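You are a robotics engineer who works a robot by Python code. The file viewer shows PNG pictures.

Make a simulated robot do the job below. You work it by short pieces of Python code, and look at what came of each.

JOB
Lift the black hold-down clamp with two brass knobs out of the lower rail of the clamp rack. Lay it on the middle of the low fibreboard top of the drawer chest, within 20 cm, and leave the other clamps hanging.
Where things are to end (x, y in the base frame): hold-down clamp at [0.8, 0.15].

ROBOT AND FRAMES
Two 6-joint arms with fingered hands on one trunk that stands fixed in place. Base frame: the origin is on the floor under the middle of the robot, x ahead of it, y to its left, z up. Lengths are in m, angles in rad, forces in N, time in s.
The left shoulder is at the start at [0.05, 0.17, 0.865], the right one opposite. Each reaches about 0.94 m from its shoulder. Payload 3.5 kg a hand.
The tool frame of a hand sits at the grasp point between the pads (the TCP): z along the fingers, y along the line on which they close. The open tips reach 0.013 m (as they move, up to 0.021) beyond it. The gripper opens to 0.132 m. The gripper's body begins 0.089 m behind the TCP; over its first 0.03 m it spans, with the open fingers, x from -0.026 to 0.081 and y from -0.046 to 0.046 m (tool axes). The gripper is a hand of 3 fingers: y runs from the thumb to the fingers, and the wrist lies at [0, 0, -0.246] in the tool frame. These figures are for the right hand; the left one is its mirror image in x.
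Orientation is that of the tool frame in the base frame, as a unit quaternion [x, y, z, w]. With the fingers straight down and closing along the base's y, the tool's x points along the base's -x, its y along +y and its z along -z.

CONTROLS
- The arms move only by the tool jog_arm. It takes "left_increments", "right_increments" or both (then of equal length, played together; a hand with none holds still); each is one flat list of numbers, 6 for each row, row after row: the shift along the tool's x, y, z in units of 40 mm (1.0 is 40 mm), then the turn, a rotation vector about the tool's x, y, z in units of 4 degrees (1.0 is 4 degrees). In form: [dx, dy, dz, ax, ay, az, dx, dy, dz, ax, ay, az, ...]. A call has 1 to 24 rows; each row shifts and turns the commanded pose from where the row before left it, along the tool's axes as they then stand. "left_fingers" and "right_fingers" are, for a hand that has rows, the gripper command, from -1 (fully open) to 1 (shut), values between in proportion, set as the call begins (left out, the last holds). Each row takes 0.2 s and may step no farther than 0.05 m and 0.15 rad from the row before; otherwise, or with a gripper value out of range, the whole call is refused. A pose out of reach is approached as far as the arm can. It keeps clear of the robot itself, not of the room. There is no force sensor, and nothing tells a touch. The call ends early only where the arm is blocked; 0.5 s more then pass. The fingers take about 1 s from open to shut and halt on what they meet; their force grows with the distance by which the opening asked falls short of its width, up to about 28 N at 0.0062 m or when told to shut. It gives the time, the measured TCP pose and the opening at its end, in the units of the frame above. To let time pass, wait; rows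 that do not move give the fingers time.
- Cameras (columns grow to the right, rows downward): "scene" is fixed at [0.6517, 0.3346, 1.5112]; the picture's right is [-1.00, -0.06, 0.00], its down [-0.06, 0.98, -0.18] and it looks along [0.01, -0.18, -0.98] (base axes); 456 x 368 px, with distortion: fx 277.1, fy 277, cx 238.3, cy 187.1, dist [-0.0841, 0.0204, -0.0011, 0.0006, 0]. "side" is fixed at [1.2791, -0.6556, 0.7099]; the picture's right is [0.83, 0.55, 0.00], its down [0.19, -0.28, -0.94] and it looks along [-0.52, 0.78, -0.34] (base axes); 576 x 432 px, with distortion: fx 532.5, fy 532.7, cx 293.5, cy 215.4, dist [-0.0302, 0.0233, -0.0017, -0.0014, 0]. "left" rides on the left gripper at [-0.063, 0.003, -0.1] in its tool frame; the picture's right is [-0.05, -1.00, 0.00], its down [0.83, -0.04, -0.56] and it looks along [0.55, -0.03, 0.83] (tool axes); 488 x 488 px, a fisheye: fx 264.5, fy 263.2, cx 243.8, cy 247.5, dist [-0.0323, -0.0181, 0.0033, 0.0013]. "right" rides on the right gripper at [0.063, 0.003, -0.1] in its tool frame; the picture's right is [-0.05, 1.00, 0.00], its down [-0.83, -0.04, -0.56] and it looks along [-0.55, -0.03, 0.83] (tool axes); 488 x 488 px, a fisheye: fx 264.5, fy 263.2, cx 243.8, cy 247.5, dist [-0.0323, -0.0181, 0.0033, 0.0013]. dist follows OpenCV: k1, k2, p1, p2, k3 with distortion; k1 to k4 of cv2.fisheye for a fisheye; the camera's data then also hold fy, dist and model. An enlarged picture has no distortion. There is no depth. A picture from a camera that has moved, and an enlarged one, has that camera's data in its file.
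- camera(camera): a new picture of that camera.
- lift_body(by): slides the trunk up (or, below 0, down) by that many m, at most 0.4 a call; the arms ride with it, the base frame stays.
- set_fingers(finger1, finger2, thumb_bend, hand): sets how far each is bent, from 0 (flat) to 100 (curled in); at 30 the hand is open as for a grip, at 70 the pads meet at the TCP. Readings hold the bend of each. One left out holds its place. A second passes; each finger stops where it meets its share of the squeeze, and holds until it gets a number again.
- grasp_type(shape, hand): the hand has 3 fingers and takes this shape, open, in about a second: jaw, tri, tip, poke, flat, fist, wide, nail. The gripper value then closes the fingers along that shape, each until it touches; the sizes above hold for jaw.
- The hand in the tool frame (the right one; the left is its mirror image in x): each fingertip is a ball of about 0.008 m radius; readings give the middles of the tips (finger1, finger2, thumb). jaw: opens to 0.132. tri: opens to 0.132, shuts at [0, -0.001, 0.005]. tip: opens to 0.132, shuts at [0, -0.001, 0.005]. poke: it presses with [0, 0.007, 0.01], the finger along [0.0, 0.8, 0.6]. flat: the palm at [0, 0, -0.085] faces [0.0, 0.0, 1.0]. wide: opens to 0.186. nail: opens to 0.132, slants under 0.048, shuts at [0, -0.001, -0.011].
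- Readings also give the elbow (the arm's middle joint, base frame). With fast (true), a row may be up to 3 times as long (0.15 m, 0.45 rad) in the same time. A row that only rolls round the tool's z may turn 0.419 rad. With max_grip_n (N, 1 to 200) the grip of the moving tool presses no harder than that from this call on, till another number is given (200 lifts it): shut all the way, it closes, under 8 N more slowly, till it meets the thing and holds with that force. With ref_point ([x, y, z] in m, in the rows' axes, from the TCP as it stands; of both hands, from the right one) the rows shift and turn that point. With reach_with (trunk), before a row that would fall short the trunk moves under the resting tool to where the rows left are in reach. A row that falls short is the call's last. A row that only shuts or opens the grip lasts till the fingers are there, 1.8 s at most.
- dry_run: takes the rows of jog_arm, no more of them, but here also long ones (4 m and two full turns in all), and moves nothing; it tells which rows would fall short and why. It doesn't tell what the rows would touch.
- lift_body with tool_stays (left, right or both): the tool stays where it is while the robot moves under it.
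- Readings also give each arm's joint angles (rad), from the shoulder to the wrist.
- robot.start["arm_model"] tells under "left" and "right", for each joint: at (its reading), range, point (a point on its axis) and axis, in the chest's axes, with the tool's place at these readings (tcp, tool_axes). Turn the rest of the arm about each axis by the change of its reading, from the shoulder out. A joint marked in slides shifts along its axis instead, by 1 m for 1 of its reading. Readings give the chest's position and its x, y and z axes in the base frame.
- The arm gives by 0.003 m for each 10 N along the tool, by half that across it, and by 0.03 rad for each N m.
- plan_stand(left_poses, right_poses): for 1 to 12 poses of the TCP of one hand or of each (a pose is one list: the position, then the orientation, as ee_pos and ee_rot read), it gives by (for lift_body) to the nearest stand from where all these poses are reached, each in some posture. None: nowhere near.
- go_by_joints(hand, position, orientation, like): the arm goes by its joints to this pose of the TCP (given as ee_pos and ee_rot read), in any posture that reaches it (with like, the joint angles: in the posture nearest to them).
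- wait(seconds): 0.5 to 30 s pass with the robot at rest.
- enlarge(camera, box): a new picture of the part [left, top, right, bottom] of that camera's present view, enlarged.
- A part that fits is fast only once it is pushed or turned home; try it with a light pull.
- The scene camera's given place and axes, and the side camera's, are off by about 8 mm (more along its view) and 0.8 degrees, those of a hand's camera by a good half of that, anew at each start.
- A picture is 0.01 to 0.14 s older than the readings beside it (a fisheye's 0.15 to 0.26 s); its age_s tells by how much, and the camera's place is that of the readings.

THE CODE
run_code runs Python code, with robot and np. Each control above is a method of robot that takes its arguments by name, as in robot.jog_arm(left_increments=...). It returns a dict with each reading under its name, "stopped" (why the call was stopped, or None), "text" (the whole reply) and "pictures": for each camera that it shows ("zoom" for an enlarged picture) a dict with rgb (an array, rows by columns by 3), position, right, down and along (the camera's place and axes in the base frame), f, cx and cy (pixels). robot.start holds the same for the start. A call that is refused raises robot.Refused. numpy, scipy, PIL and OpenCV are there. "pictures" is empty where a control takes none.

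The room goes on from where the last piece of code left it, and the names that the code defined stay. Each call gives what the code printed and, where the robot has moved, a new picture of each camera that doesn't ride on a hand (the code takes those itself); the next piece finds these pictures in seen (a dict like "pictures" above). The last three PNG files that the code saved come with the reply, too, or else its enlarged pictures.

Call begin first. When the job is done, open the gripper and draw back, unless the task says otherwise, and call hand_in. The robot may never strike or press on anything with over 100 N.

Request:
begin()

```text
The code runs in /workdir/runs/start0.
clock: 0.0
left_ee_pos: [0.3706, 0.6051, 0.5938]
left_ee_rot: [-0.001, 1.0, 0.0, 0.0]
left_opening: 0.1321
left_shape: jaw
left_bend: [30.0, 30.0, 30.0]
left_fingertips: [[-0.012, 0.0741, 0.0054], [0.0117, 0.0741, 0.0049], [0.0006, -0.0748, 0.0038]]
left_joint angles: [0.937, 1.527, 0.0, 0.12, 0.0, -1.527, 0.634]
left_elbow: [0.3085, 0.5218, 0.8457]
right_ee_pos: [0.6454, -0.1762, 0.6239]
right_ee_rot: [0.0, 1.0, -0.001, 0.0]
right_opening: 0.1316
right_shape: jaw
right_bend: [30.0, 30.0, 30.0]
right_fingertips: [[0.0122, 0.0736, 0.0049], [-0.0122, 0.074, 0.005], [-0.0001, -0.0748, 0.0038]]
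right_joint angles: [0.012, 1.58, 0.0, 0.176, 0.0, -1.58, -1.583]
right_elbow: [0.547, -0.1755, 0.8695]
trunk travel left (down, up): [-0.35, 0.36]
chest position: [-0.0008, -0.0003, 0.8644]
chest axes: [[1.0, 0.0004, 0.0], [-0.0004, 1.0, -0.0005], [0.0, 0.0005, 1.0]]
at 0 s; pictures: scene, side
```

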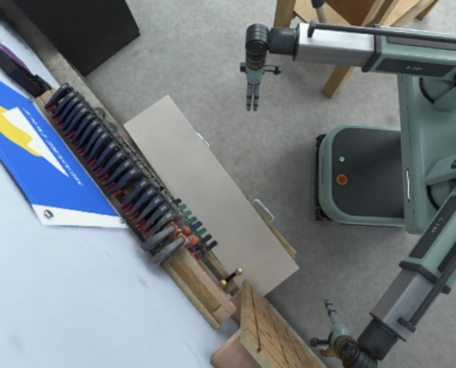

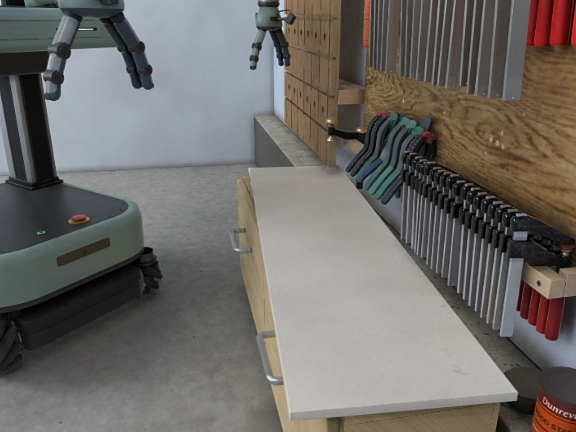

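```python
from PIL import Image
print(robot.start.keys())
print(robot.start['arm_model'])
r=robot.enlarge(camera='side',box=[300,90,420,180]); Image.fromarray(r['pictures']['zoom']['rgb']).save('a.png')
z1=r['pictures']['zoom']; print({k:v for k,v in z1.items() if k!='rgb'}, z1['rgb'].shape)
r=robot.enlarge(camera='scene',box=[180,235,280,315]); Image.fromarray(r['pictures']['zoom']['rgb']).save('b.png')
z2=r['pictures']['zoom']; print({k:v for k,v in z2.items() if k!='rgb'}, z2['rgb'].shape)
r=robot.camera(camera='left'); Image.fromarray(r['pictures']['left']['rgb']).save('c.png')
print({k:v for k,v in r['pictures']['left'].items() if k!='rgb'})
```

```text
dict_keys(['stopped', 'text', 'clock', 'left_ee_pos', 'left_ee_rot', 'left_opening', 'left_shape', 'left_bend', 'left_fingertips', 'left_joint angles', 'left_elbow', 'right_ee_pos', 'right_ee_rot', 'right_opening', 'right_shape', 'right_bend', 'right_fingertips', 'right_joint angles', 'right_elbow', 'trunk travel left (down, up)', 'chest position', 'chest axes', 'pictures', 'arm_model'])
{'left': {'at': [0.93707, 1.52804, 0.0, 0.1199, -0.00017, -1.52751, 0.63373], 'range': [[-1.8675, 1.8675], [0.66323, 2.40855], [0.0, 0.0], [0.0, 0.27925], [-2.86234, 2.86234], [-2.00713, 2.00713], [-3.00197, 3.00197]], 'point': [[0.05, 0.1696, -0.1292], [0.05, 0.1696, 0.0008], [0.2274, 0.4111, -0.0119], [0.3101, 0.5237, -0.0178], [0.3101, 0.5237, -0.0178], [0.3693, 0.6042, -0.0221], [0.3693, 0.6043, -0.0871]], 'axis': [[0.0, -0.0005, 1.0], [0.8059, -0.5921, -0.0003], [0.0, 0.0, 0.0], [0.5916, 0.8052, -0.0424], [-0.5916, -0.8052, 0.0424], [0.8059, -0.5921, -0.0005], [-0.0002, -0.0011, 1.0]], 'slides': [False, False, False, True, False, False, False], 'tcp': [0.3693, 0.6045, -0.2684], 'tool_axes': [[-1.0, 0.0, -0.0002], [0.0, 1.0, 0.0011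], [0.0002, 0.0011, -1.0]]}, 'right': {'at': [0.01222, 1.58005, 0.0, 0.17558, 0.0, -1.58022, -1.58336], 'range': [[-1.8675, 1.8675], [0.66323, 2.40855], [0.0, 0.0], [0.0, 0.27925], [-2.86234, 2.86234], [-2.00713, 2.00713], [-3.00197, 3.00197]], 'point': [[0.05, -0.1704, -0.1294], [0.05, -0.1704, 0.0006], [0.3499, -0.1741, 0.0034], [0.5455, -0.1764, 0.0053], [0.5455, -0.1764, 0.0053], [0.6455, -0.1777, 0.0062], [0.6455, -0.1776, -0.0588]], 'axis': [[0.0, 0.0005, -1.0], [-0.0121, -0.9999, -0.0005], [0.0, 0.0, 0.0], [0.9999, -0.0122, 0.0094], [0.9999, -0.0122, 0.0094], [-0.0121, -0.9999, -0.0004], [0.0, 0.0004, -1.0]], 'slides': [False, False, False, True, False, False, False], 'tcp': [0.6455, -0.1776, -0.2401], 'tool_axes': [[-1.0, -0.0004, 0.0], [-0.0004, 1.0, 0.0004], [0.0, 0.0004, -1.0]]}}
{'position': array([ 1.2791, -0.6556,  0.7099]), 'right': array([0.8327, 0.5538, 0.    ]), 'down': array([ 0.1879, -0.2825, -0.9407]), 'along': array([-0.5209,  0.7833, -0.3393]), 'f': 2546.9, 'cx': -31.3, 'cy': 602.6, 'age_s': 0.11} (435, 576, 3)
{'position': array([0.6517, 0.3346, 1.5112]), 'right': array([-0.9982, -0.0603,  0.    ]), 'down': array([-0.0593,  0.982 , -0.179 ]), 'along': array([ 0.0108, -0.1787, -0.9838]), 'f': 1236.3, 'cx': 266.0, 'cy': -213.1, 'age_s': 0.107} (373, 456, 3)
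{'position': array([0.4313, 0.6081, 0.6934]), 'right': array([ 5.050e-02, -9.987e-01, -1.000e-04]), 'down': array([-0.8311, -0.042 ,  0.5547]), 'along': array([-0.5539, -0.0279, -0.8321]), 'f': 264.5, 'cx': 243.8, 'cy': 247.5, 'fy': 263.2, 'dist': array([-0.0323, -0.0181,  0.0033,  0.0013]), 'model': 'fisheye', 'age_s': 0.179}
at 0 s; pictures: a.png, b.png, c.png
```

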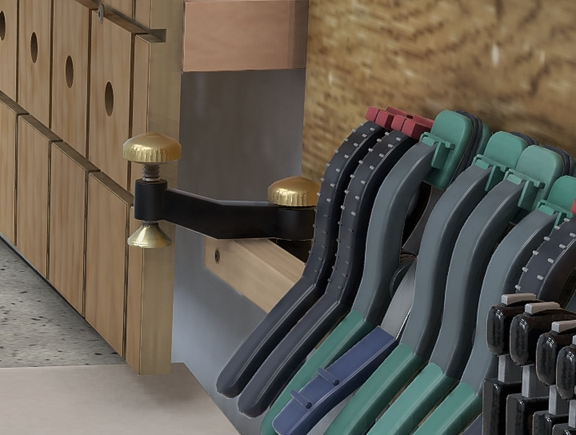

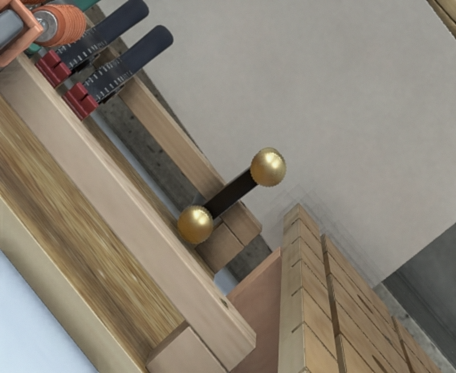

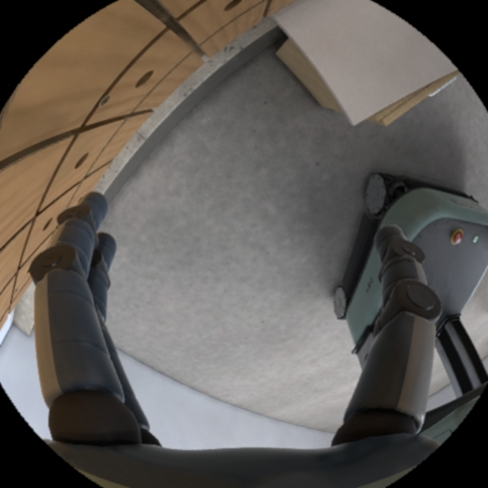

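```python
import cv2
from scipy.spatial.transform import Rotation as R
def ray(p,u,v):
    if 'dist' in p and p.get('dist') is not None:
        K=np.array([[p['f'],0,p['cx']],[0,p.get('fy',p['f']),p['cy']],[0,0,1.]])
        pt=np.array([[[u,v]]],float)
        if p.get('model')=='fisheye': x,y=cv2.fisheye.undistortPoints(pt,K,np.array(p['dist'],float))[0,0]
        else: x,y=cv2.undistortPoints(pt,K,np.array(p['dist'],float))[0,0]
    else:
        x=(u-p['cx'])/p['f']; y=(v-p['cy'])/p['f']
    d=np.array(p['right'])*x+np.array(p['down'])*y+np.array(p['along'])
    return np.array(p['position']),d/np.linalg.norm(d)
def tri(*obs):
    A=np.zeros((3,3));b=np.zeros(3);rs=[ray(*o) for o in obs]
    for o,d in rs:
        M=np.eye(3)-np.outer(d,d);A+=M;b+=M@o
    X=np.linalg.solve(A,b)
    return X.round(4),[round(float(np.linalg.norm(np.cross(X-o,d))),4) for o,d in rs]
def onz(p,u,v,z):
    o,d=ray(p,u,v); return (o+d*(z-o[2])/d[2]).round(4)
def proj(p,X):
    X=np.atleast_2d(X)-np.array(p['position'])
    C=np.stack([X@np.array(p['right']),X@np.array(p['down']),X@np.array(p['along'])],1)
    K=np.array([[p['f'],0,p['cx']],[0,p.get('fy',p['f']),p['cy']],[0,0,1.]])
    if p.get('dist') is not None:
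        if p.get('model')=='fisheye': return cv2.fisheye.projectPoints(C[None],np.zeros(3),np.zeros(3),K,np.array(p['dist'],float))[0][0]
        return cv2.projectPoints(C,np.zeros(3),np.zeros(3),K,np.array(p['dist'],float))[0][:,0]
    return np.stack([C[:,0]/C[:,2]*p['f']+p['cx'],C[:,1]/C[:,2]*p['f']+p['cy']],1)
print('front knob',tri((z1,152,146),(z2,268,166)))
print('rear knob',tri((z1,294,190),(z2,196,224)))
S=robot.start['pictures']; print({k:v for k,v in S['scene'].items() if k!='rgb'})
sc,sd=S['scene'],S['side']
print('chest c',tri((sc,298,268),(sd,249,168)))
print('chest c',tri((sc,167,95),(sd,290,414)))
print('chest c',tri((sc,124,124),(sd,517,395)))
Image.fromarray(sc['rgb']).resize((1368,1104),Image.LANCZOS).save('a.png')
Image.fromarray(sd['rgb']).resize((1440,1080),Image.LANCZOS).save('b.png')
r=robot.enlarge(camera='scene',box=[120,180,340,368]); z3=r['pictures']['zoom']; Image.fromarray(z3['rgb']).resize((z3['rgb'].shape[1]*2,z3['rgb'].shape[0]*2),Image.LANCZOS).save('c.png')
```

```text
front knob (array([0.6458, 0.4563, 0.4922]), [0.0034, 0.0034])
rear knob (array([0.7006, 0.5074, 0.4677]), [0.003, 0.003])
{'position': array([0.6517, 0.3346, 1.5112]), 'right': array([-0.9982, -0.0603,  0.    ]), 'down': array([-0.0593,  0.982 , -0.179 ]), 'along': array([ 0.0108, -0.1787, -0.9838]), 'f': 277.1, 'cx': 238.3, 'cy': 187.1, 'fy': 277.0, 'dist': array([-0.0841,  0.0204, -0.0011,  0.0006,  0.    ]), 'model': 'radial', 'age_s': 0.107}
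chest c (array([0.3995, 0.4465, 0.3402]), [0.0013, 0.0013])
chest c (array([ 1.0273, -0.2923,  0.3341]), [0.005, 0.005])
chest c (array([ 1.2137, -0.139 ,  0.336 ]), [0.0078, 0.0078])
at 0 s; pictures: a.png, b.png, c.png
```

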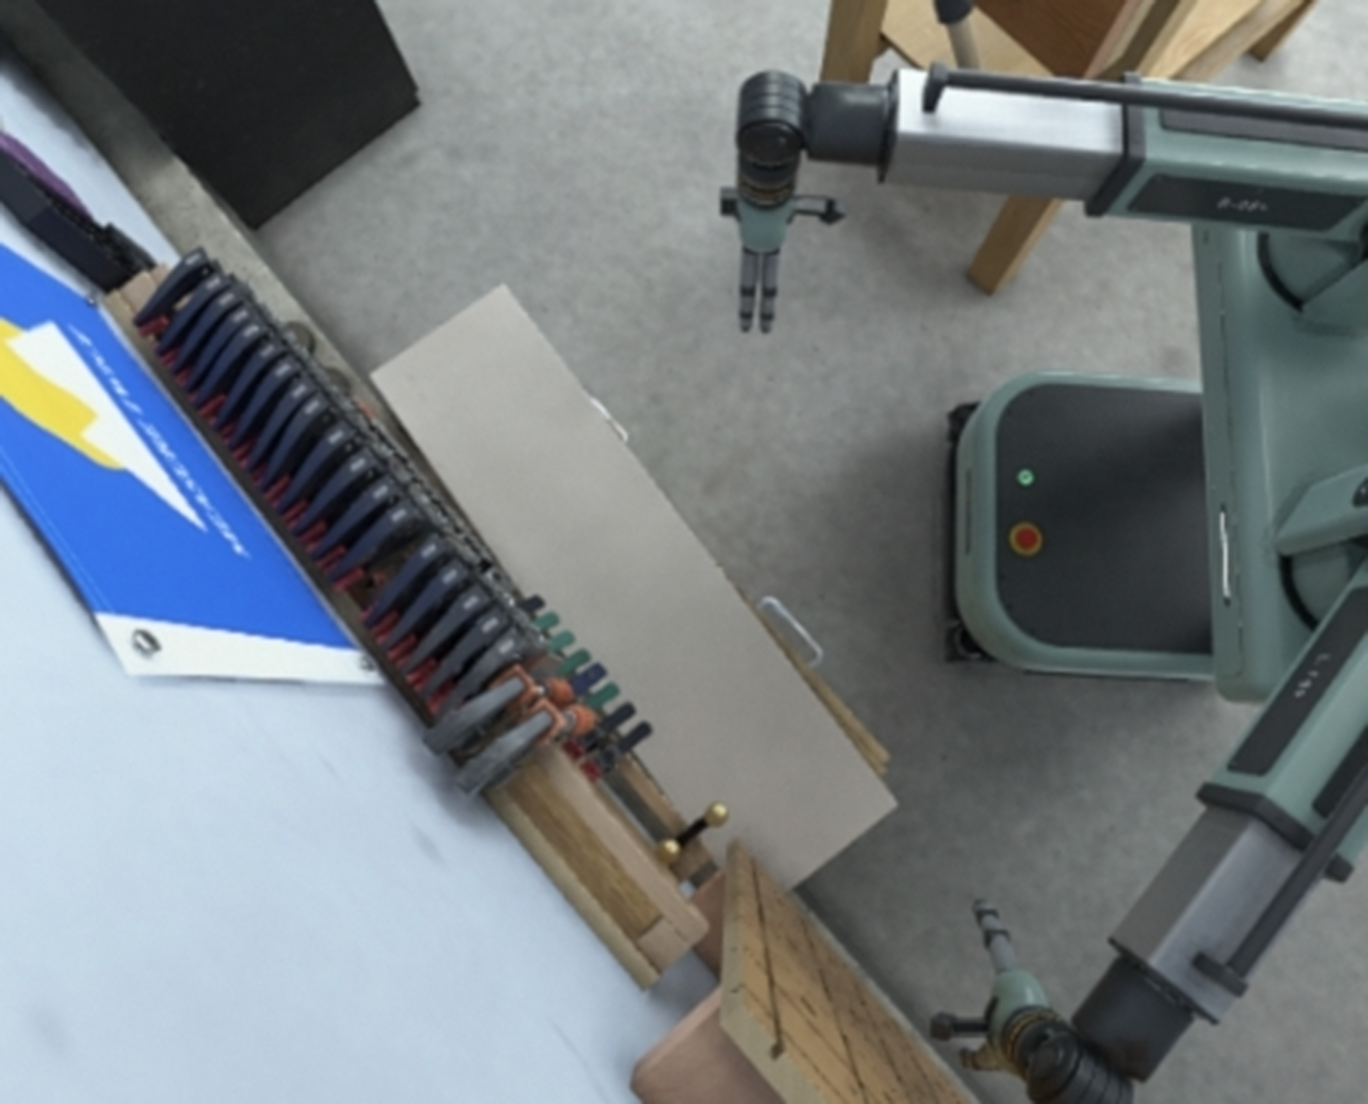

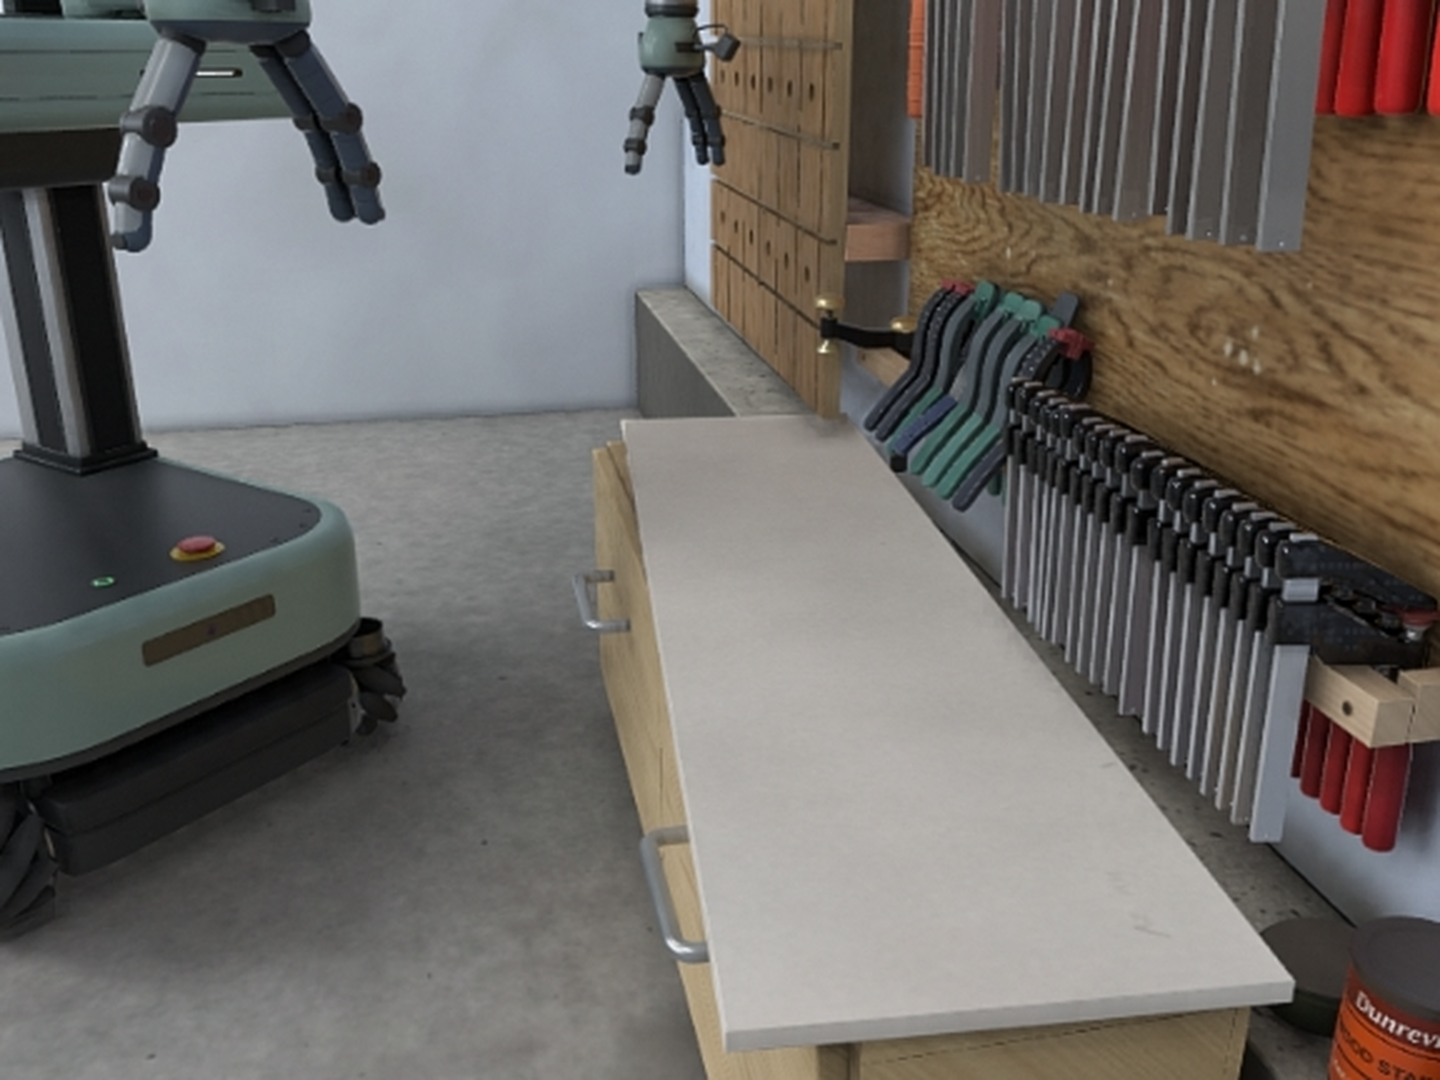

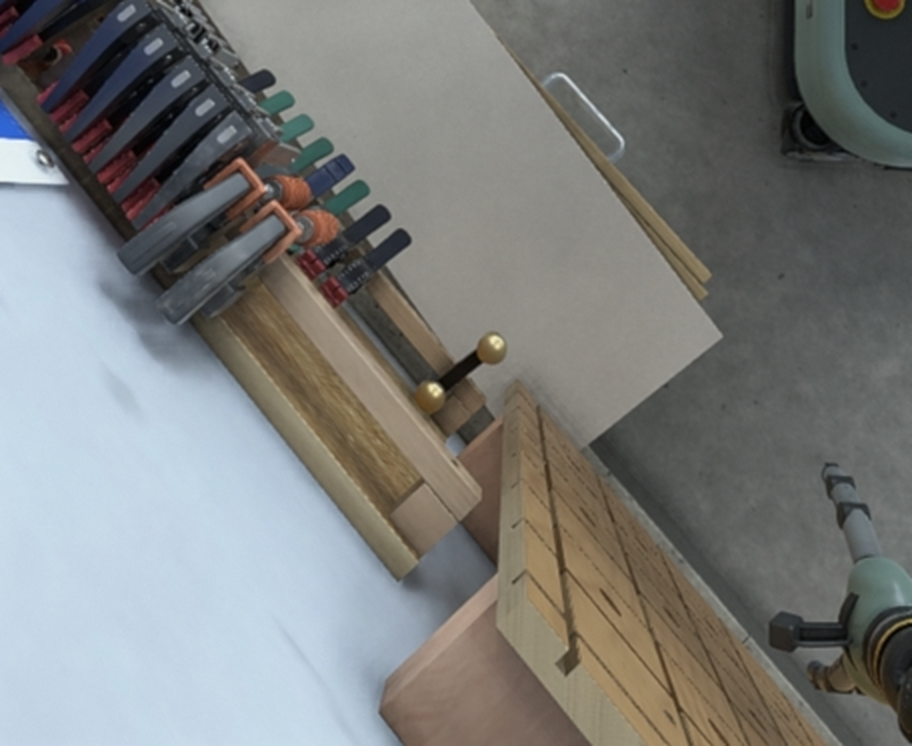

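```python
n=np.array([0.762,0.6475,0]);n/=np.linalg.norm(n);t=np.array([-n[1],n[0],0]);up=np.array([0,0,1.])
Wm=np.stack([n,t,up],1)
def W(X): return (np.array(X)@Wm).round(4)
def B(a,b,c): return Wm@np.array([a,b,c],float)
def tw(name,*o):
    X,e=tri(*o); print(name,X,W(X),e); return X
tw('fk',(z1,152,146),(z2,268,166))
tw('rk',(z1,294,190),(z2,196,224))
tw('panel bottom back',(z1,170,374),(z2,283,213))
tw('panel bottom front',(z1,139,374),(z2,299,203))
tw('spring1 tip',(z1,226,390),(z2,166,33))
tw('spring1 red',(z1,378,113),(z2,80,100))
tw('rail end',(z1,205,240),(z2,262,229))
for c in [(298,268),(167,95),(124,124),(264,296)]: print(W(onz(sc,*c,0.338)))
print('target',W([0.8,0.15,0.338]))
print('L',W(robot.start['left_ee_pos']),'R',W(robot.start['right_ee_pos']))
r=robot.enlarge(camera='side',box=[280,0,480,150]); z4=r['pictures']['zoom']; Image.fromarray(z4['rgb']).resize((1152,864),Image.LANCZOS).save('a.png')
r=robot.enlarge(camera='side',box=[315,105,385,160]); z5=r['pictures']['zoom']; Image.fromarray(z5['rgb']).resize((z5['rgb'].shape[1]*2,z5['rgb'].shape[0]*2),Image.LANCZOS).save('b.png')
r=robot.camera(camera='right'); Image.fromarray(r['pictures']['right']['rgb']).save('c.png')
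```

```text
fk [0.6458 0.4563 0.4922] [ 0.7876 -0.0705  0.4922] [0.0034, 0.0034]
rk [0.7006 0.5074 0.4677] [ 0.8624 -0.067   0.4677] [0.003, 0.003]
panel bottom back [0.629  0.5113 0.3603] [ 0.8104 -0.0177  0.3603] [0.0035, 0.0035]
panel bottom front [0.6152 0.5019 0.3604] [ 0.7938 -0.0159  0.3604] [0.0035, 0.0035]
spring1 tip [0.742  0.3601 0.402 ] [ 0.7986 -0.2061  0.402 ] [0.004, 0.004]
spring1 red [0.7917 0.4104 0.5275] [ 0.8691 -0.1999  0.5275] [0.0005, 0.0005]
rail end [0.647  0.5135 0.4349] [ 0.8255 -0.0276  0.4349] [0.0031, 0.0031]
[0.5921 0.0822 0.338 ]
[ 0.5891 -0.885   0.338 ]
[ 0.8275 -0.8865  0.338 ]
[0.7723 0.0856 0.338 ]
target [ 0.7068 -0.4037  0.338 ]
L [0.6742 0.2211 0.5938] R [ 0.3777 -0.5522  0.6239]
at 0 s; pictures: a.png, b.png, c.png
```

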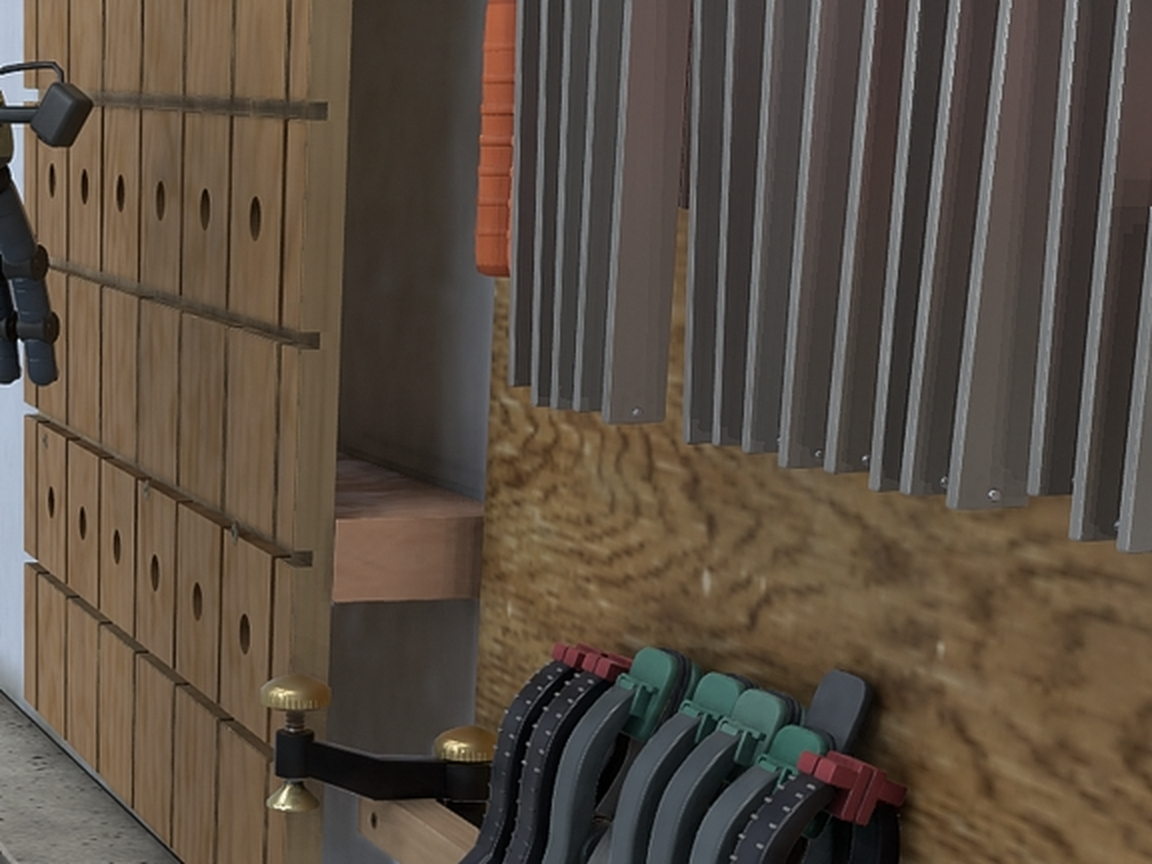

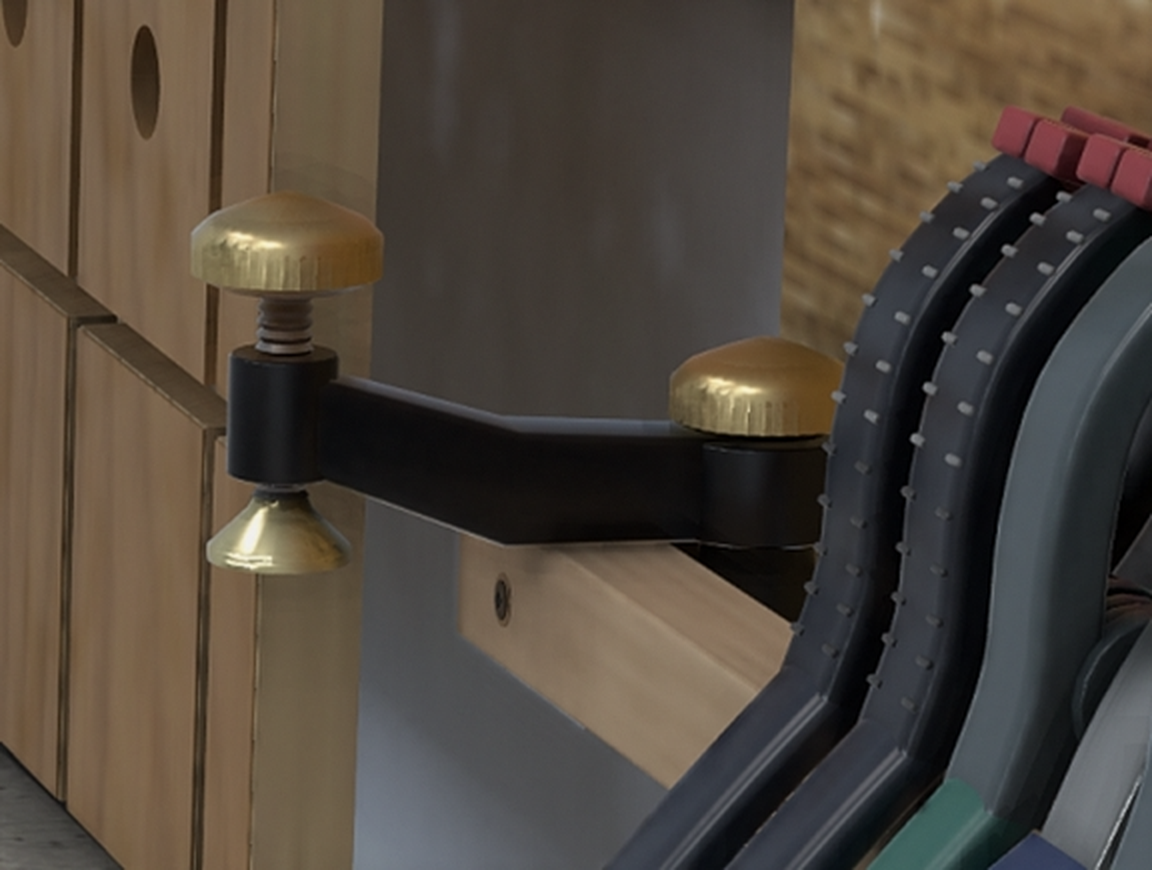

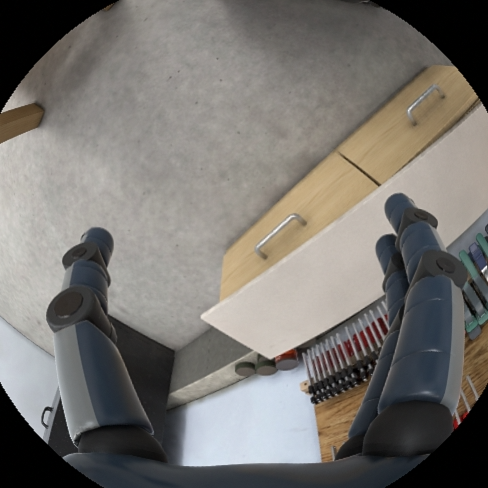

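```python
state=dict(robot.start)
def upd(r):
    global state
    for k,v in r.items():
        if k not in('pictures',): state[k]=v
    return r
def pose(h='left'): return np.array(state[h+'_ee_pos']),R.from_quat(state[h+'_ee_rot'])
def mkrows(p0,R0,p1,R1,step=0.03,astep=0.1,nmin=1):
    rv=(R0.inv()*R1).as_rotvec(); N=int(max(nmin,np.ceil(np.linalg.norm(p1-p0)/step),np.ceil(np.linalg.norm(rv)/astep)))
    rows=[];Rc=R0
    for i in range(N):
        d=Rc.inv().apply((p1-p0)/N)
        rows.append(list(d/0.04)+list(np.degrees(rv/N)/4)); Rc=Rc*R.from_rotvec(rv/N)
    return rows
def flat(rows): return [float(x) for r in rows for x in r]
def show(h='left'):
    p,Rr=pose(h); M=Rr.as_matrix()
    print(h,'W',W(p),'z',W(M[:,2]).round(3),'y',W(M[:,1]).round(3),'open',state[h+'_opening'],'q',state[h+'_joint angles'],'chest',state['chest position'][2],'stop',state.get('stopped'))
def dry(path,h='left',start=None):
    p0,R0=start or pose(h); rows=[]
    for p1,R1 in path:
        rows+=mkrows(p0,R0,p1,R1,step=0.15,astep=0.4); p0,R0=p1,R1
    r=robot.dry_run(**{h+'_increments':flat(rows)}); print(r['text'])
def move(p1,R1=None,h='left',step=0.03,astep=0.1,**kw):
    p0,R0=pose(h); R1=R0 if R1 is None else R1
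    rows=mkrows(p0,R0,np.array(p1),R1,step,astep)
    for i in range(0,len(rows),24):
        r=upd(robot.jog_arm(**{h+'_increments':flat(rows[i:i+24])},**kw))
        if r['stopped']: print(r['text']); break
    show(h); return r
def ori(yaw,pitch,roll=0):
    # approach yaw from n towards t, pitch down; roll 0: y = left horizontal
    y_,p_=np.radians([yaw,pitch])
    z=B(np.cos(y_)*np.cos(p_),np.sin(y_)*np.cos(p_),-np.sin(p_)); y=B(-np.sin(y_),np.cos(y_),0); x=np.cross(y,z)
    return R.from_matrix(np.stack([x,y,z],1))*R.from_euler('z',roll,degrees=True)
def cam(name,fn=None,s=2):
    p=robot.camera(camera=name)['pictures'][name]
    if fn: Image.fromarray(p['rgb']).resize((p['rgb'].shape[1]*s,p['rgb'].shape[0]*s),Image.LANCZOS).save(fn)
    return p
def zoom(name,box,fn=None,s=2):
    p=robot.enlarge(camera=name,box=[int(b) for b in box])['pictures']['zoom']
    if fn: Image.fromarray(p['rgb']).resize((p['rgb'].shape[1]*s,p['rgb'].shape[0]*s),Image.LANCZOS).save(fn)
    return p
print(W(ori(0,0).as_matrix().T))
p0,R0=pose()
P1=B(0.58,0.15,0.60); P2=B(0.58,-0.12,0.58); P3=B(0.66,-0.11,0.50)
dry([(P1,R0),(P2,ori(0,60)),(P3,ori(10,15))])
for th in (45,60):
  for ro in (90,-90):
    Rg=ori(th,0,ro); print(th,ro,W(Rg.as_matrix()[:,1]), robot.plan_stand(left_poses=[list(B(0.79,-0.07,0.47))+list(Rg.as_quat())])['text'])
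```

```text
[[ 0.  0. -1.]
 [ 0.  1.  0.]
 [ 1. -0.  0.]]
left hand would fall short: row 2, 3, 4, 5, 6, 7 (row 2: joint 3 at its end (1 is at the shoulder); short by 0.067 m and 0.209 rad; another posture of the arm reaches the last pose; with reach_with the robot looks for a place from which the rows are in reach)
left fingertips at the last pose, as now bent (base frame): [[0.521, 0.396, 0.512], [0.517, 0.391, 0.489], [0.633, 0.298, 0.501]]
45 90 [-0.  0.  1.] by: -0.3
45 -90 [-0. -0. -1.] by: -0.3
60 90 [-0.  0.  1.] by: -0.3
60 -90 [-0.  0. -1.] by: -0.3
at 0 s; pictures: scene, side
```

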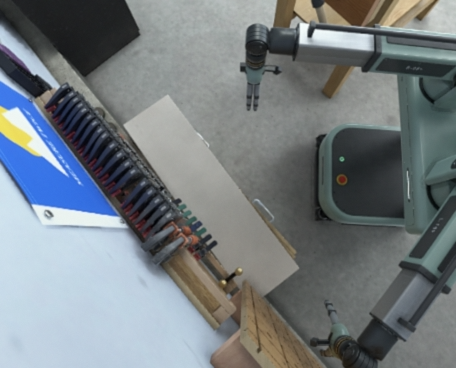

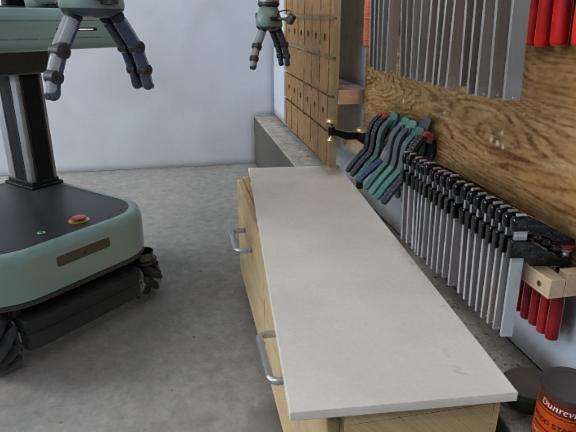

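```python
am=robot.start['arm_model']
def fk(q,h='left',cz=None):
    m=am[h]; Rt=R.identity(); T=np.zeros(3)
    pts=[]
    for i in range(7):
        ax=np.array(m['axis'][i]); pt=np.array(m['point'][i]); d=q[i]-m['at'][i]
        pts.append(Rt.apply(pt)+T)
        if np.linalg.norm(ax)<.5: continue
        if m['slides'][i]: T=T+Rt.apply(ax*d)
        else:
            Ri=R.from_rotvec(ax*d); T=T+Rt.apply(pt-Ri.apply(pt)); Rt=Rt*Ri
    off=np.array([0,0,cz if cz is not None else state['chest position'][2]])
    return Rt.apply(m['tcp'])+T+off, Rt*R.from_matrix(np.array(m['tool_axes']).T), np.array(pts)+off
from scipy.optimize import least_squares
def ik(p,Rr,h='left',cz=None,q0=None):
    q0=np.array(q0 if q0 is not None else state[h+'_joint angles'],float); idx=[0,1,3,4,5,6]
    def f(x):
        q=q0.copy();q[idx]=x;pp,RR,_=fk(q,h,cz); return np.r_[pp-p,0.2*(RR.inv()*Rr).as_rotvec()]
    s=least_squares(f,q0[idx]); q=q0.copy(); q[idx]=s.x; return q.round(3)
def trace(path,cz=None,h='left',q0=None,start=None,N=8):
    p0,R0=start or pose(h); q=q0 if q0 is not None else state[h+'_joint angles']; rg=np.array(am[h]['range'])
    for p1,R1 in path:
        bad=set()
        for s in np.linspace(0,1,N+1)[1:]:
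            q=ik(p0+(p1-p0)*s,R0*R.from_rotvec((R0.inv()*R1).as_rotvec()*s),h,cz,q)
            bad|=set(np.where((q<rg[:,0]-1e-3)|(q>rg[:,1]+1e-3))[0].tolist())
        print(W(p1),q,'bad',bad); p0,R0=p1,R1
    return q
for cz in (0.865,0.70,0.6):
    print(cz)
    trace([(B(0.60,0.15,0.60),R0),(B(0.64,-0.12,0.56),ori(0,70)),(B(0.70,-0.11,0.50),ori(20,30)),(B(0.72,-0.14,0.47),ori(45,10)),(B(0.79,-0.07,0.47),ori(45,0,90))],cz)
```

```text
0.865
[0.6  0.15 0.6 ] [ 0.821  1.528  0.     0.036  0.    -1.528  0.752] bad set()
[ 0.64 -0.12  0.56] [ 0.215  1.411  0.     0.048 -0.18  -1.107  2.116] bad set()
[ 0.7  -0.11  0.5 ] [ 0.032  1.076  0.     0.091 -1.274 -0.882  3.379] bad {6}
[ 0.72 -0.14  0.47] [-0.091  1.018  0.     0.252 -1.416 -1.488  3.689] bad {6}
[ 0.79 -0.07  0.47] [ 0.074  0.971  0.     0.281 -1.658 -1.443  2.176] bad {3, 6}
0.7
[0.6  0.15 0.6 ] [ 0.821  1.88   0.     0.058  0.    -1.88   0.752] bad set()
[ 0.64 -0.12  0.56] [ 0.216  1.765  0.     0.051 -0.162 -1.455  2.053] bad set()
[ 0.7  -0.11  0.5 ] [ 0.032  1.4    0.     0.036 -1.057 -1.011  3.012] bad {6}
[ 0.72 -0.14  0.47] [-0.091  1.253  0.     0.182 -1.401 -1.526  3.456] bad {6}
[ 0.79 -0.07  0.47] [ 0.074  1.191  0.     0.203 -1.628 -1.427  1.954] bad {6}
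0.6
[0.6  0.15 0.6 ] [ 0.821  2.065  0.     0.097  0.    -2.066  0.752] bad {5}
[ 0.64 -0.12  0.56] [ 0.216  1.962  0.     0.08  -0.161 -1.65   2.021] bad {5}
[ 0.7  -0.11  0.5 ] [ 0.032  1.621  0.     0.03  -0.955 -1.13   2.799] bad set()
[ 0.72 -0.14  0.47] [-0.091  1.418  0.     0.159 -1.396 -1.554  3.294] bad {6}
[ 0.79 -0.07  0.47] [ 0.074  1.349  0.     0.174 -1.605 -1.419  1.796] bad {6}
at 0 s; pictures: none, as the robot has not moved
```

```python
Rd=pose()[1]
move(B(0.62,0.17,0.60),Rd)
r=upd(robot.lift_body(by=-0.165,tool_stays='left')); show(); show('right')
path=[(B(0.64,-0.12,0.56),ori(0,70,20)),(B(0.70,-0.09,0.50),ori(10,20,90))]
trace(path); dry(path)
```

```text
left W [0.6191 0.1694 0.6004] z [ 0.  0. -1.] y [0.646 0.763 0.   ] open 0.1321 q [0.857, 1.536, 0.0, 0.058, 0.0, -1.534, 0.714] chest 0.8644 stop None
left W [0.6195 0.1697 0.6009] z [ 0.  0. -1.] y [0.646 0.763 0.   ] open 0.1321 q [0.857, 1.873, 0.0, 0.079, 0.0, -1.871, 0.714] chest 0.7001 stop None
right W [ 0.3773 -0.5531  0.4587] z [-0.001 -0.002 -1.   ] y [ 0.648  0.762 -0.002] open 0.1316 q [0.012, 1.58, 0.0, 0.176, 0.0, -1.581, -1.583] chest 0.7001 stop None
[ 0.64 -0.12  0.56] [ 0.216  1.764  0.     0.051 -0.162 -1.455  1.704] bad set()
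[ 0.7  -0.09  0.5 ] [ 0.093  1.284  0.    -0.007 -1.362 -0.747  1.621] bad {3}
left hand would fall short: row 6 (row 6: joint 3 at its end (1 is at the shoulder); short by 0.022 m and 0.349 rad; the last pose is in reach with the trunk moved by 0.05 m; with reach_with the robot looks for a place from which the rows are in reach)
left fingertips at the last pose, as now bent (base frame): [[0.62, 0.4, 0.567], [0.601, 0.415, 0.567], [0.577, 0.368, 0.428]]
at 5 s; pictures: scene, side
```

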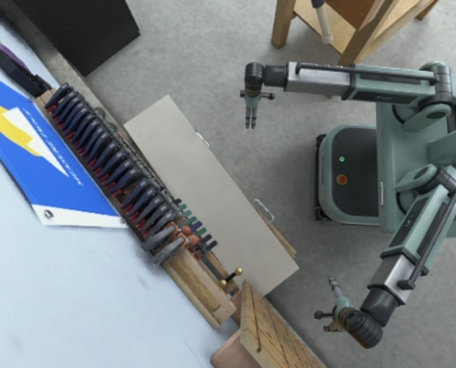

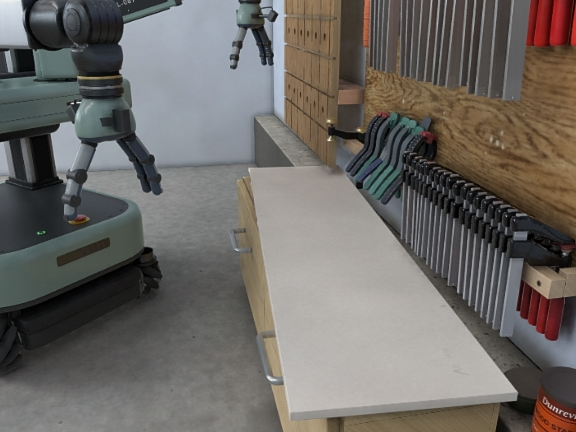

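```python
path=[(B(0.64,-0.12,0.56),ori(0,70,20)),(B(0.70,-0.13,0.50),ori(25,15,90))]
trace(path); dry(path)
for p,Rr in path: move(p,Rr)
v1=cam('left','a.png')
print(proj(v1,[B(0.7876,-0.0705,0.4922),B(0.8624,-0.067,0.4677)]))
```

```text
[ 0.64 -0.12  0.56] [ 0.216  1.764  0.     0.051 -0.162 -1.455  1.704] bad set()
[ 0.7  -0.13  0.5 ] [-0.068  1.287  0.     0.069 -1.403 -1.158  1.772] bad set()
every row is in reach
left fingertips at the last pose, as now bent (base frame): [[0.638, 0.371, 0.57], [0.616, 0.381, 0.57], [0.611, 0.34, 0.426]]
left W [ 0.6397 -0.1209  0.5588] z [ 0.34   0.001 -0.94 ] y [0.32  0.94  0.116] open 0.1321 q [0.213, 1.765, 0.0, 0.051, -0.164, -1.459, 1.709] chest 0.7002 stop None
left W [ 0.6996 -0.1309  0.5013] z [ 0.881  0.4   -0.251] y [0.228 0.105 0.968] open 0.1321 q [-0.07, 1.286, 0.0, 0.066, -1.412, -1.155, 1.777] chest 0.7002 stop None
[[221.34246683 189.20350688]
 [233.4682068  140.89155878]]
at 11 s; pictures: scene, side, a.png
```

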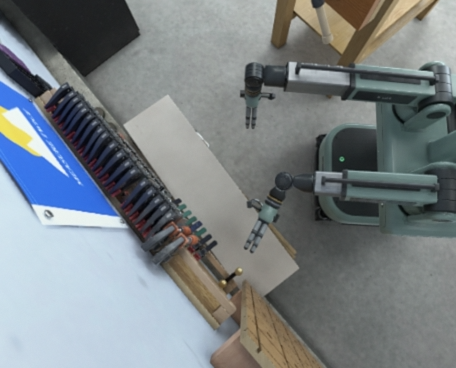

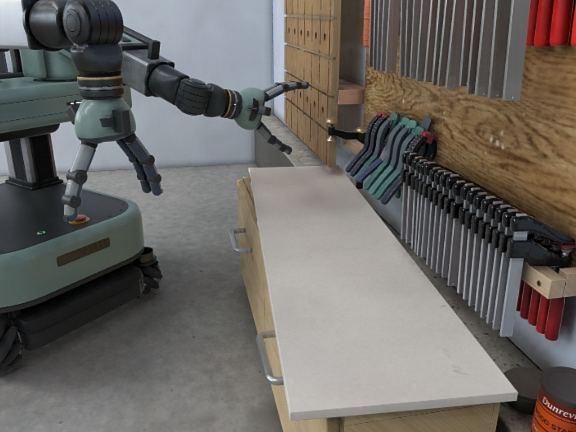

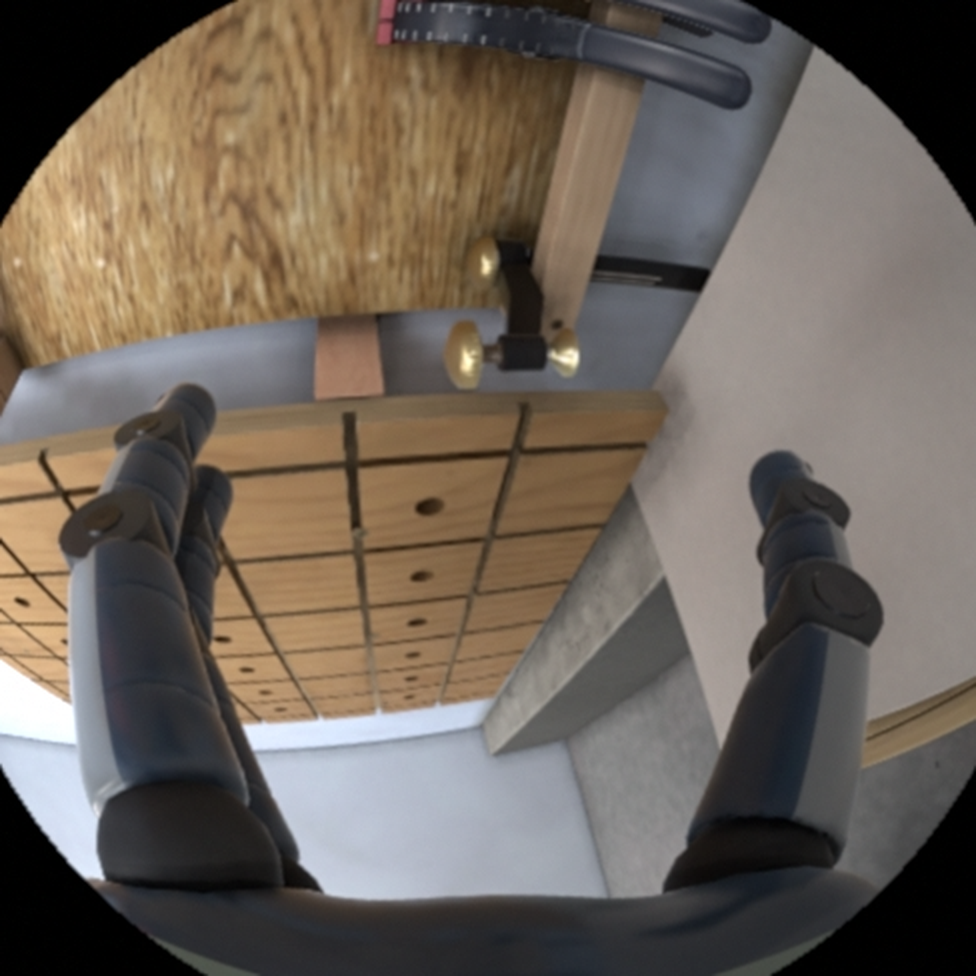

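```python
za=zoom('left',[205,85,375,215],'a.png')
zb=zoom('left',[280,100,370,170],'b.png')
path=[(B(0.74,-0.12,0.53),ori(25,40,90))]
trace(path)
move(*path[0])
v2=cam('left','c.png')
```

```text
[ 0.74 -0.12  0.53] [ 0.09   1.546  0.     0.095 -0.809 -1.163  1.237] bad set()
left W [ 0.7387 -0.1198  0.5305] z [ 0.689  0.325 -0.648] y [0.585 0.278 0.762] open 0.1321 q [0.091, 1.552, 0.0, 0.094, -0.801, -1.169, 1.234] chest 0.7002 stop None
at 12 s; pictures: scene, side, a.png, b.png, c.png
```

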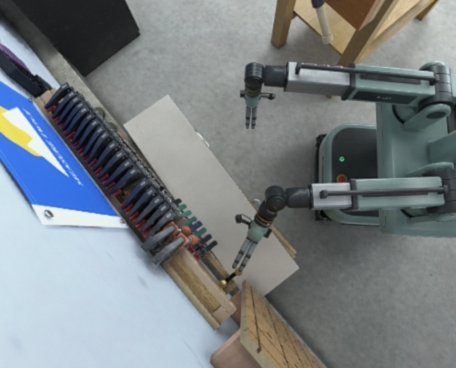

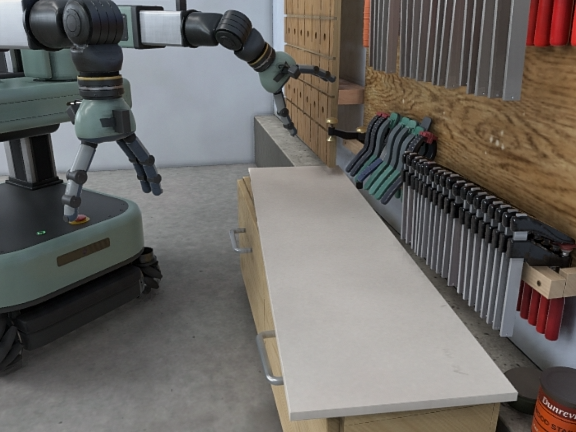

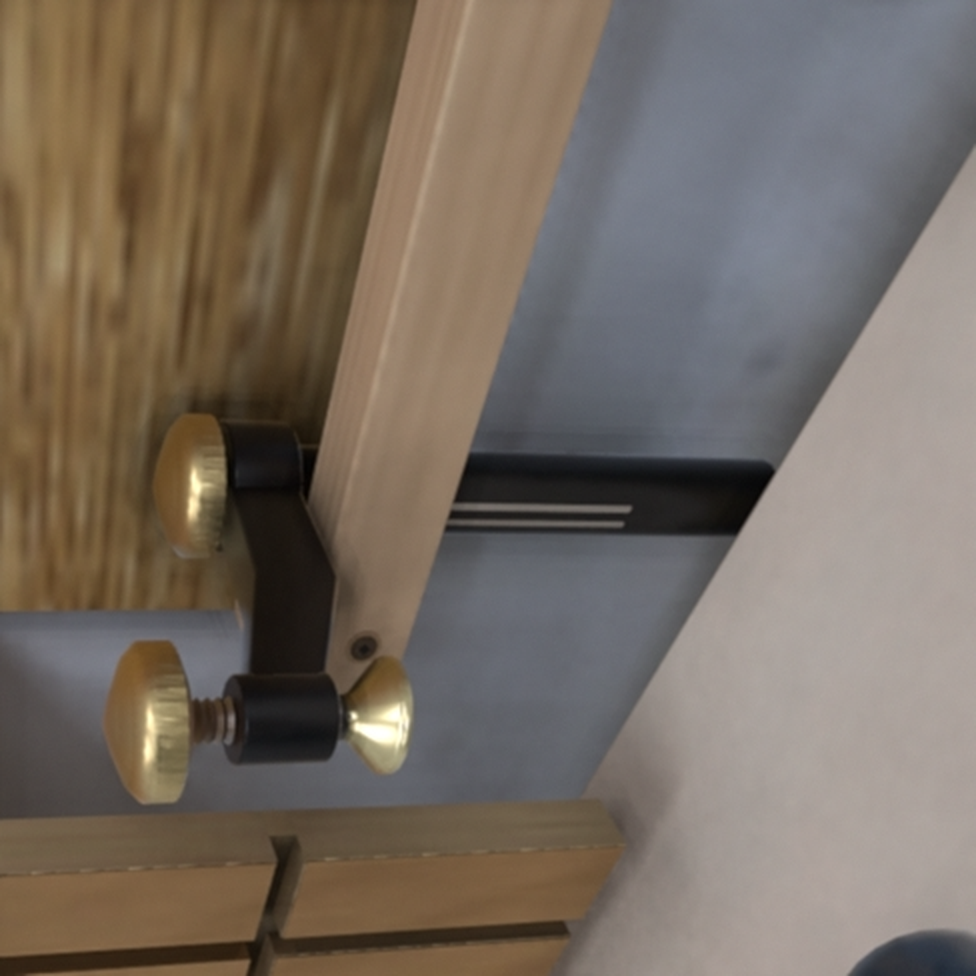

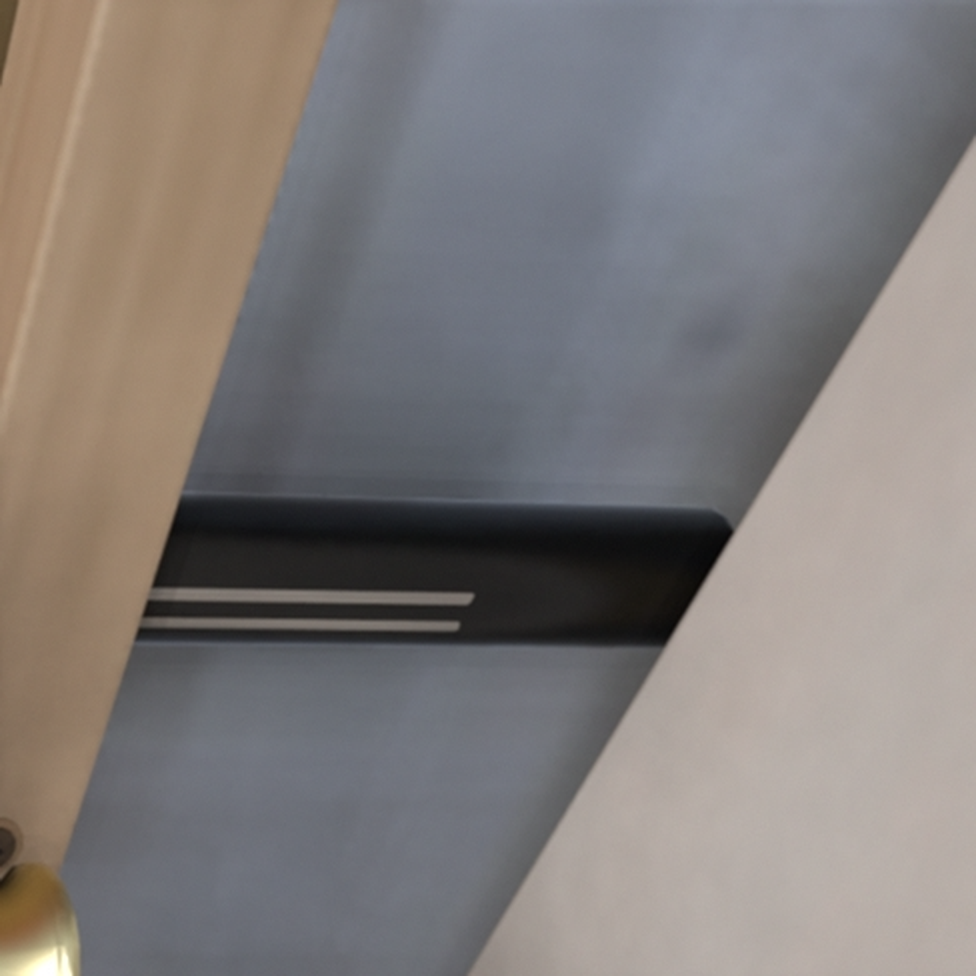

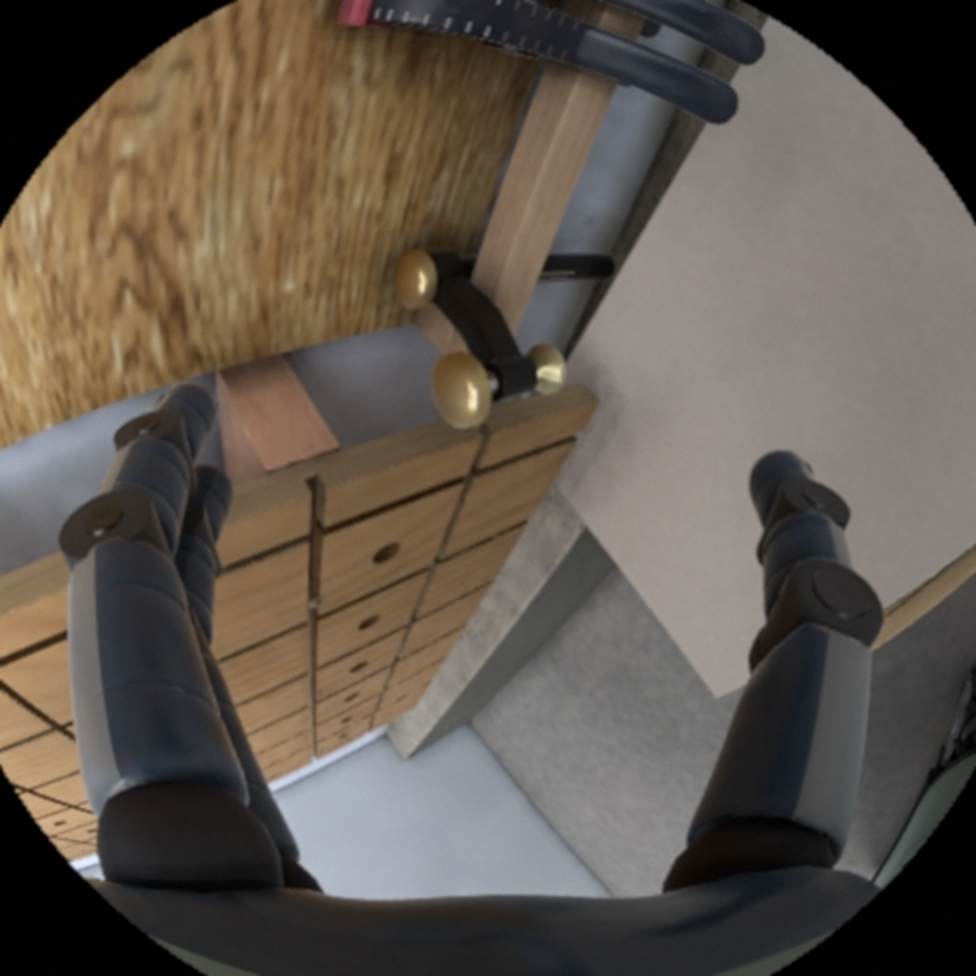

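```python
zc=zoom('left',[180,100,330,230],'a.png')
path=[(B(0.745,-0.13,0.50),ori(55,15,90))]
trace(path)
move(*path[0])
v3=cam('left','b.png')
c=proj(v3,B(0.83,-0.07,0.41))[0]; print(c)
zd=zoom('left',[c[0]-115,max(0,c[1]-100),c[0]+115,c[1]+130],'c.png')
```

```text
[ 0.745 -0.13   0.5  ] [-0.037  1.355  0.     0.22  -1.286 -1.638  1.814] bad set()
left W [ 0.7455 -0.1291  0.4991] z [ 0.556  0.791 -0.254] y [0.146 0.208 0.967] open 0.1321 q [-0.037, 1.353, 0.0, 0.218, -1.293, -1.635, 1.813] chest 0.7002 stop None
[320.76817546 134.83568296]
at 14 s; pictures: scene, side, a.png, b.png, c.png
```

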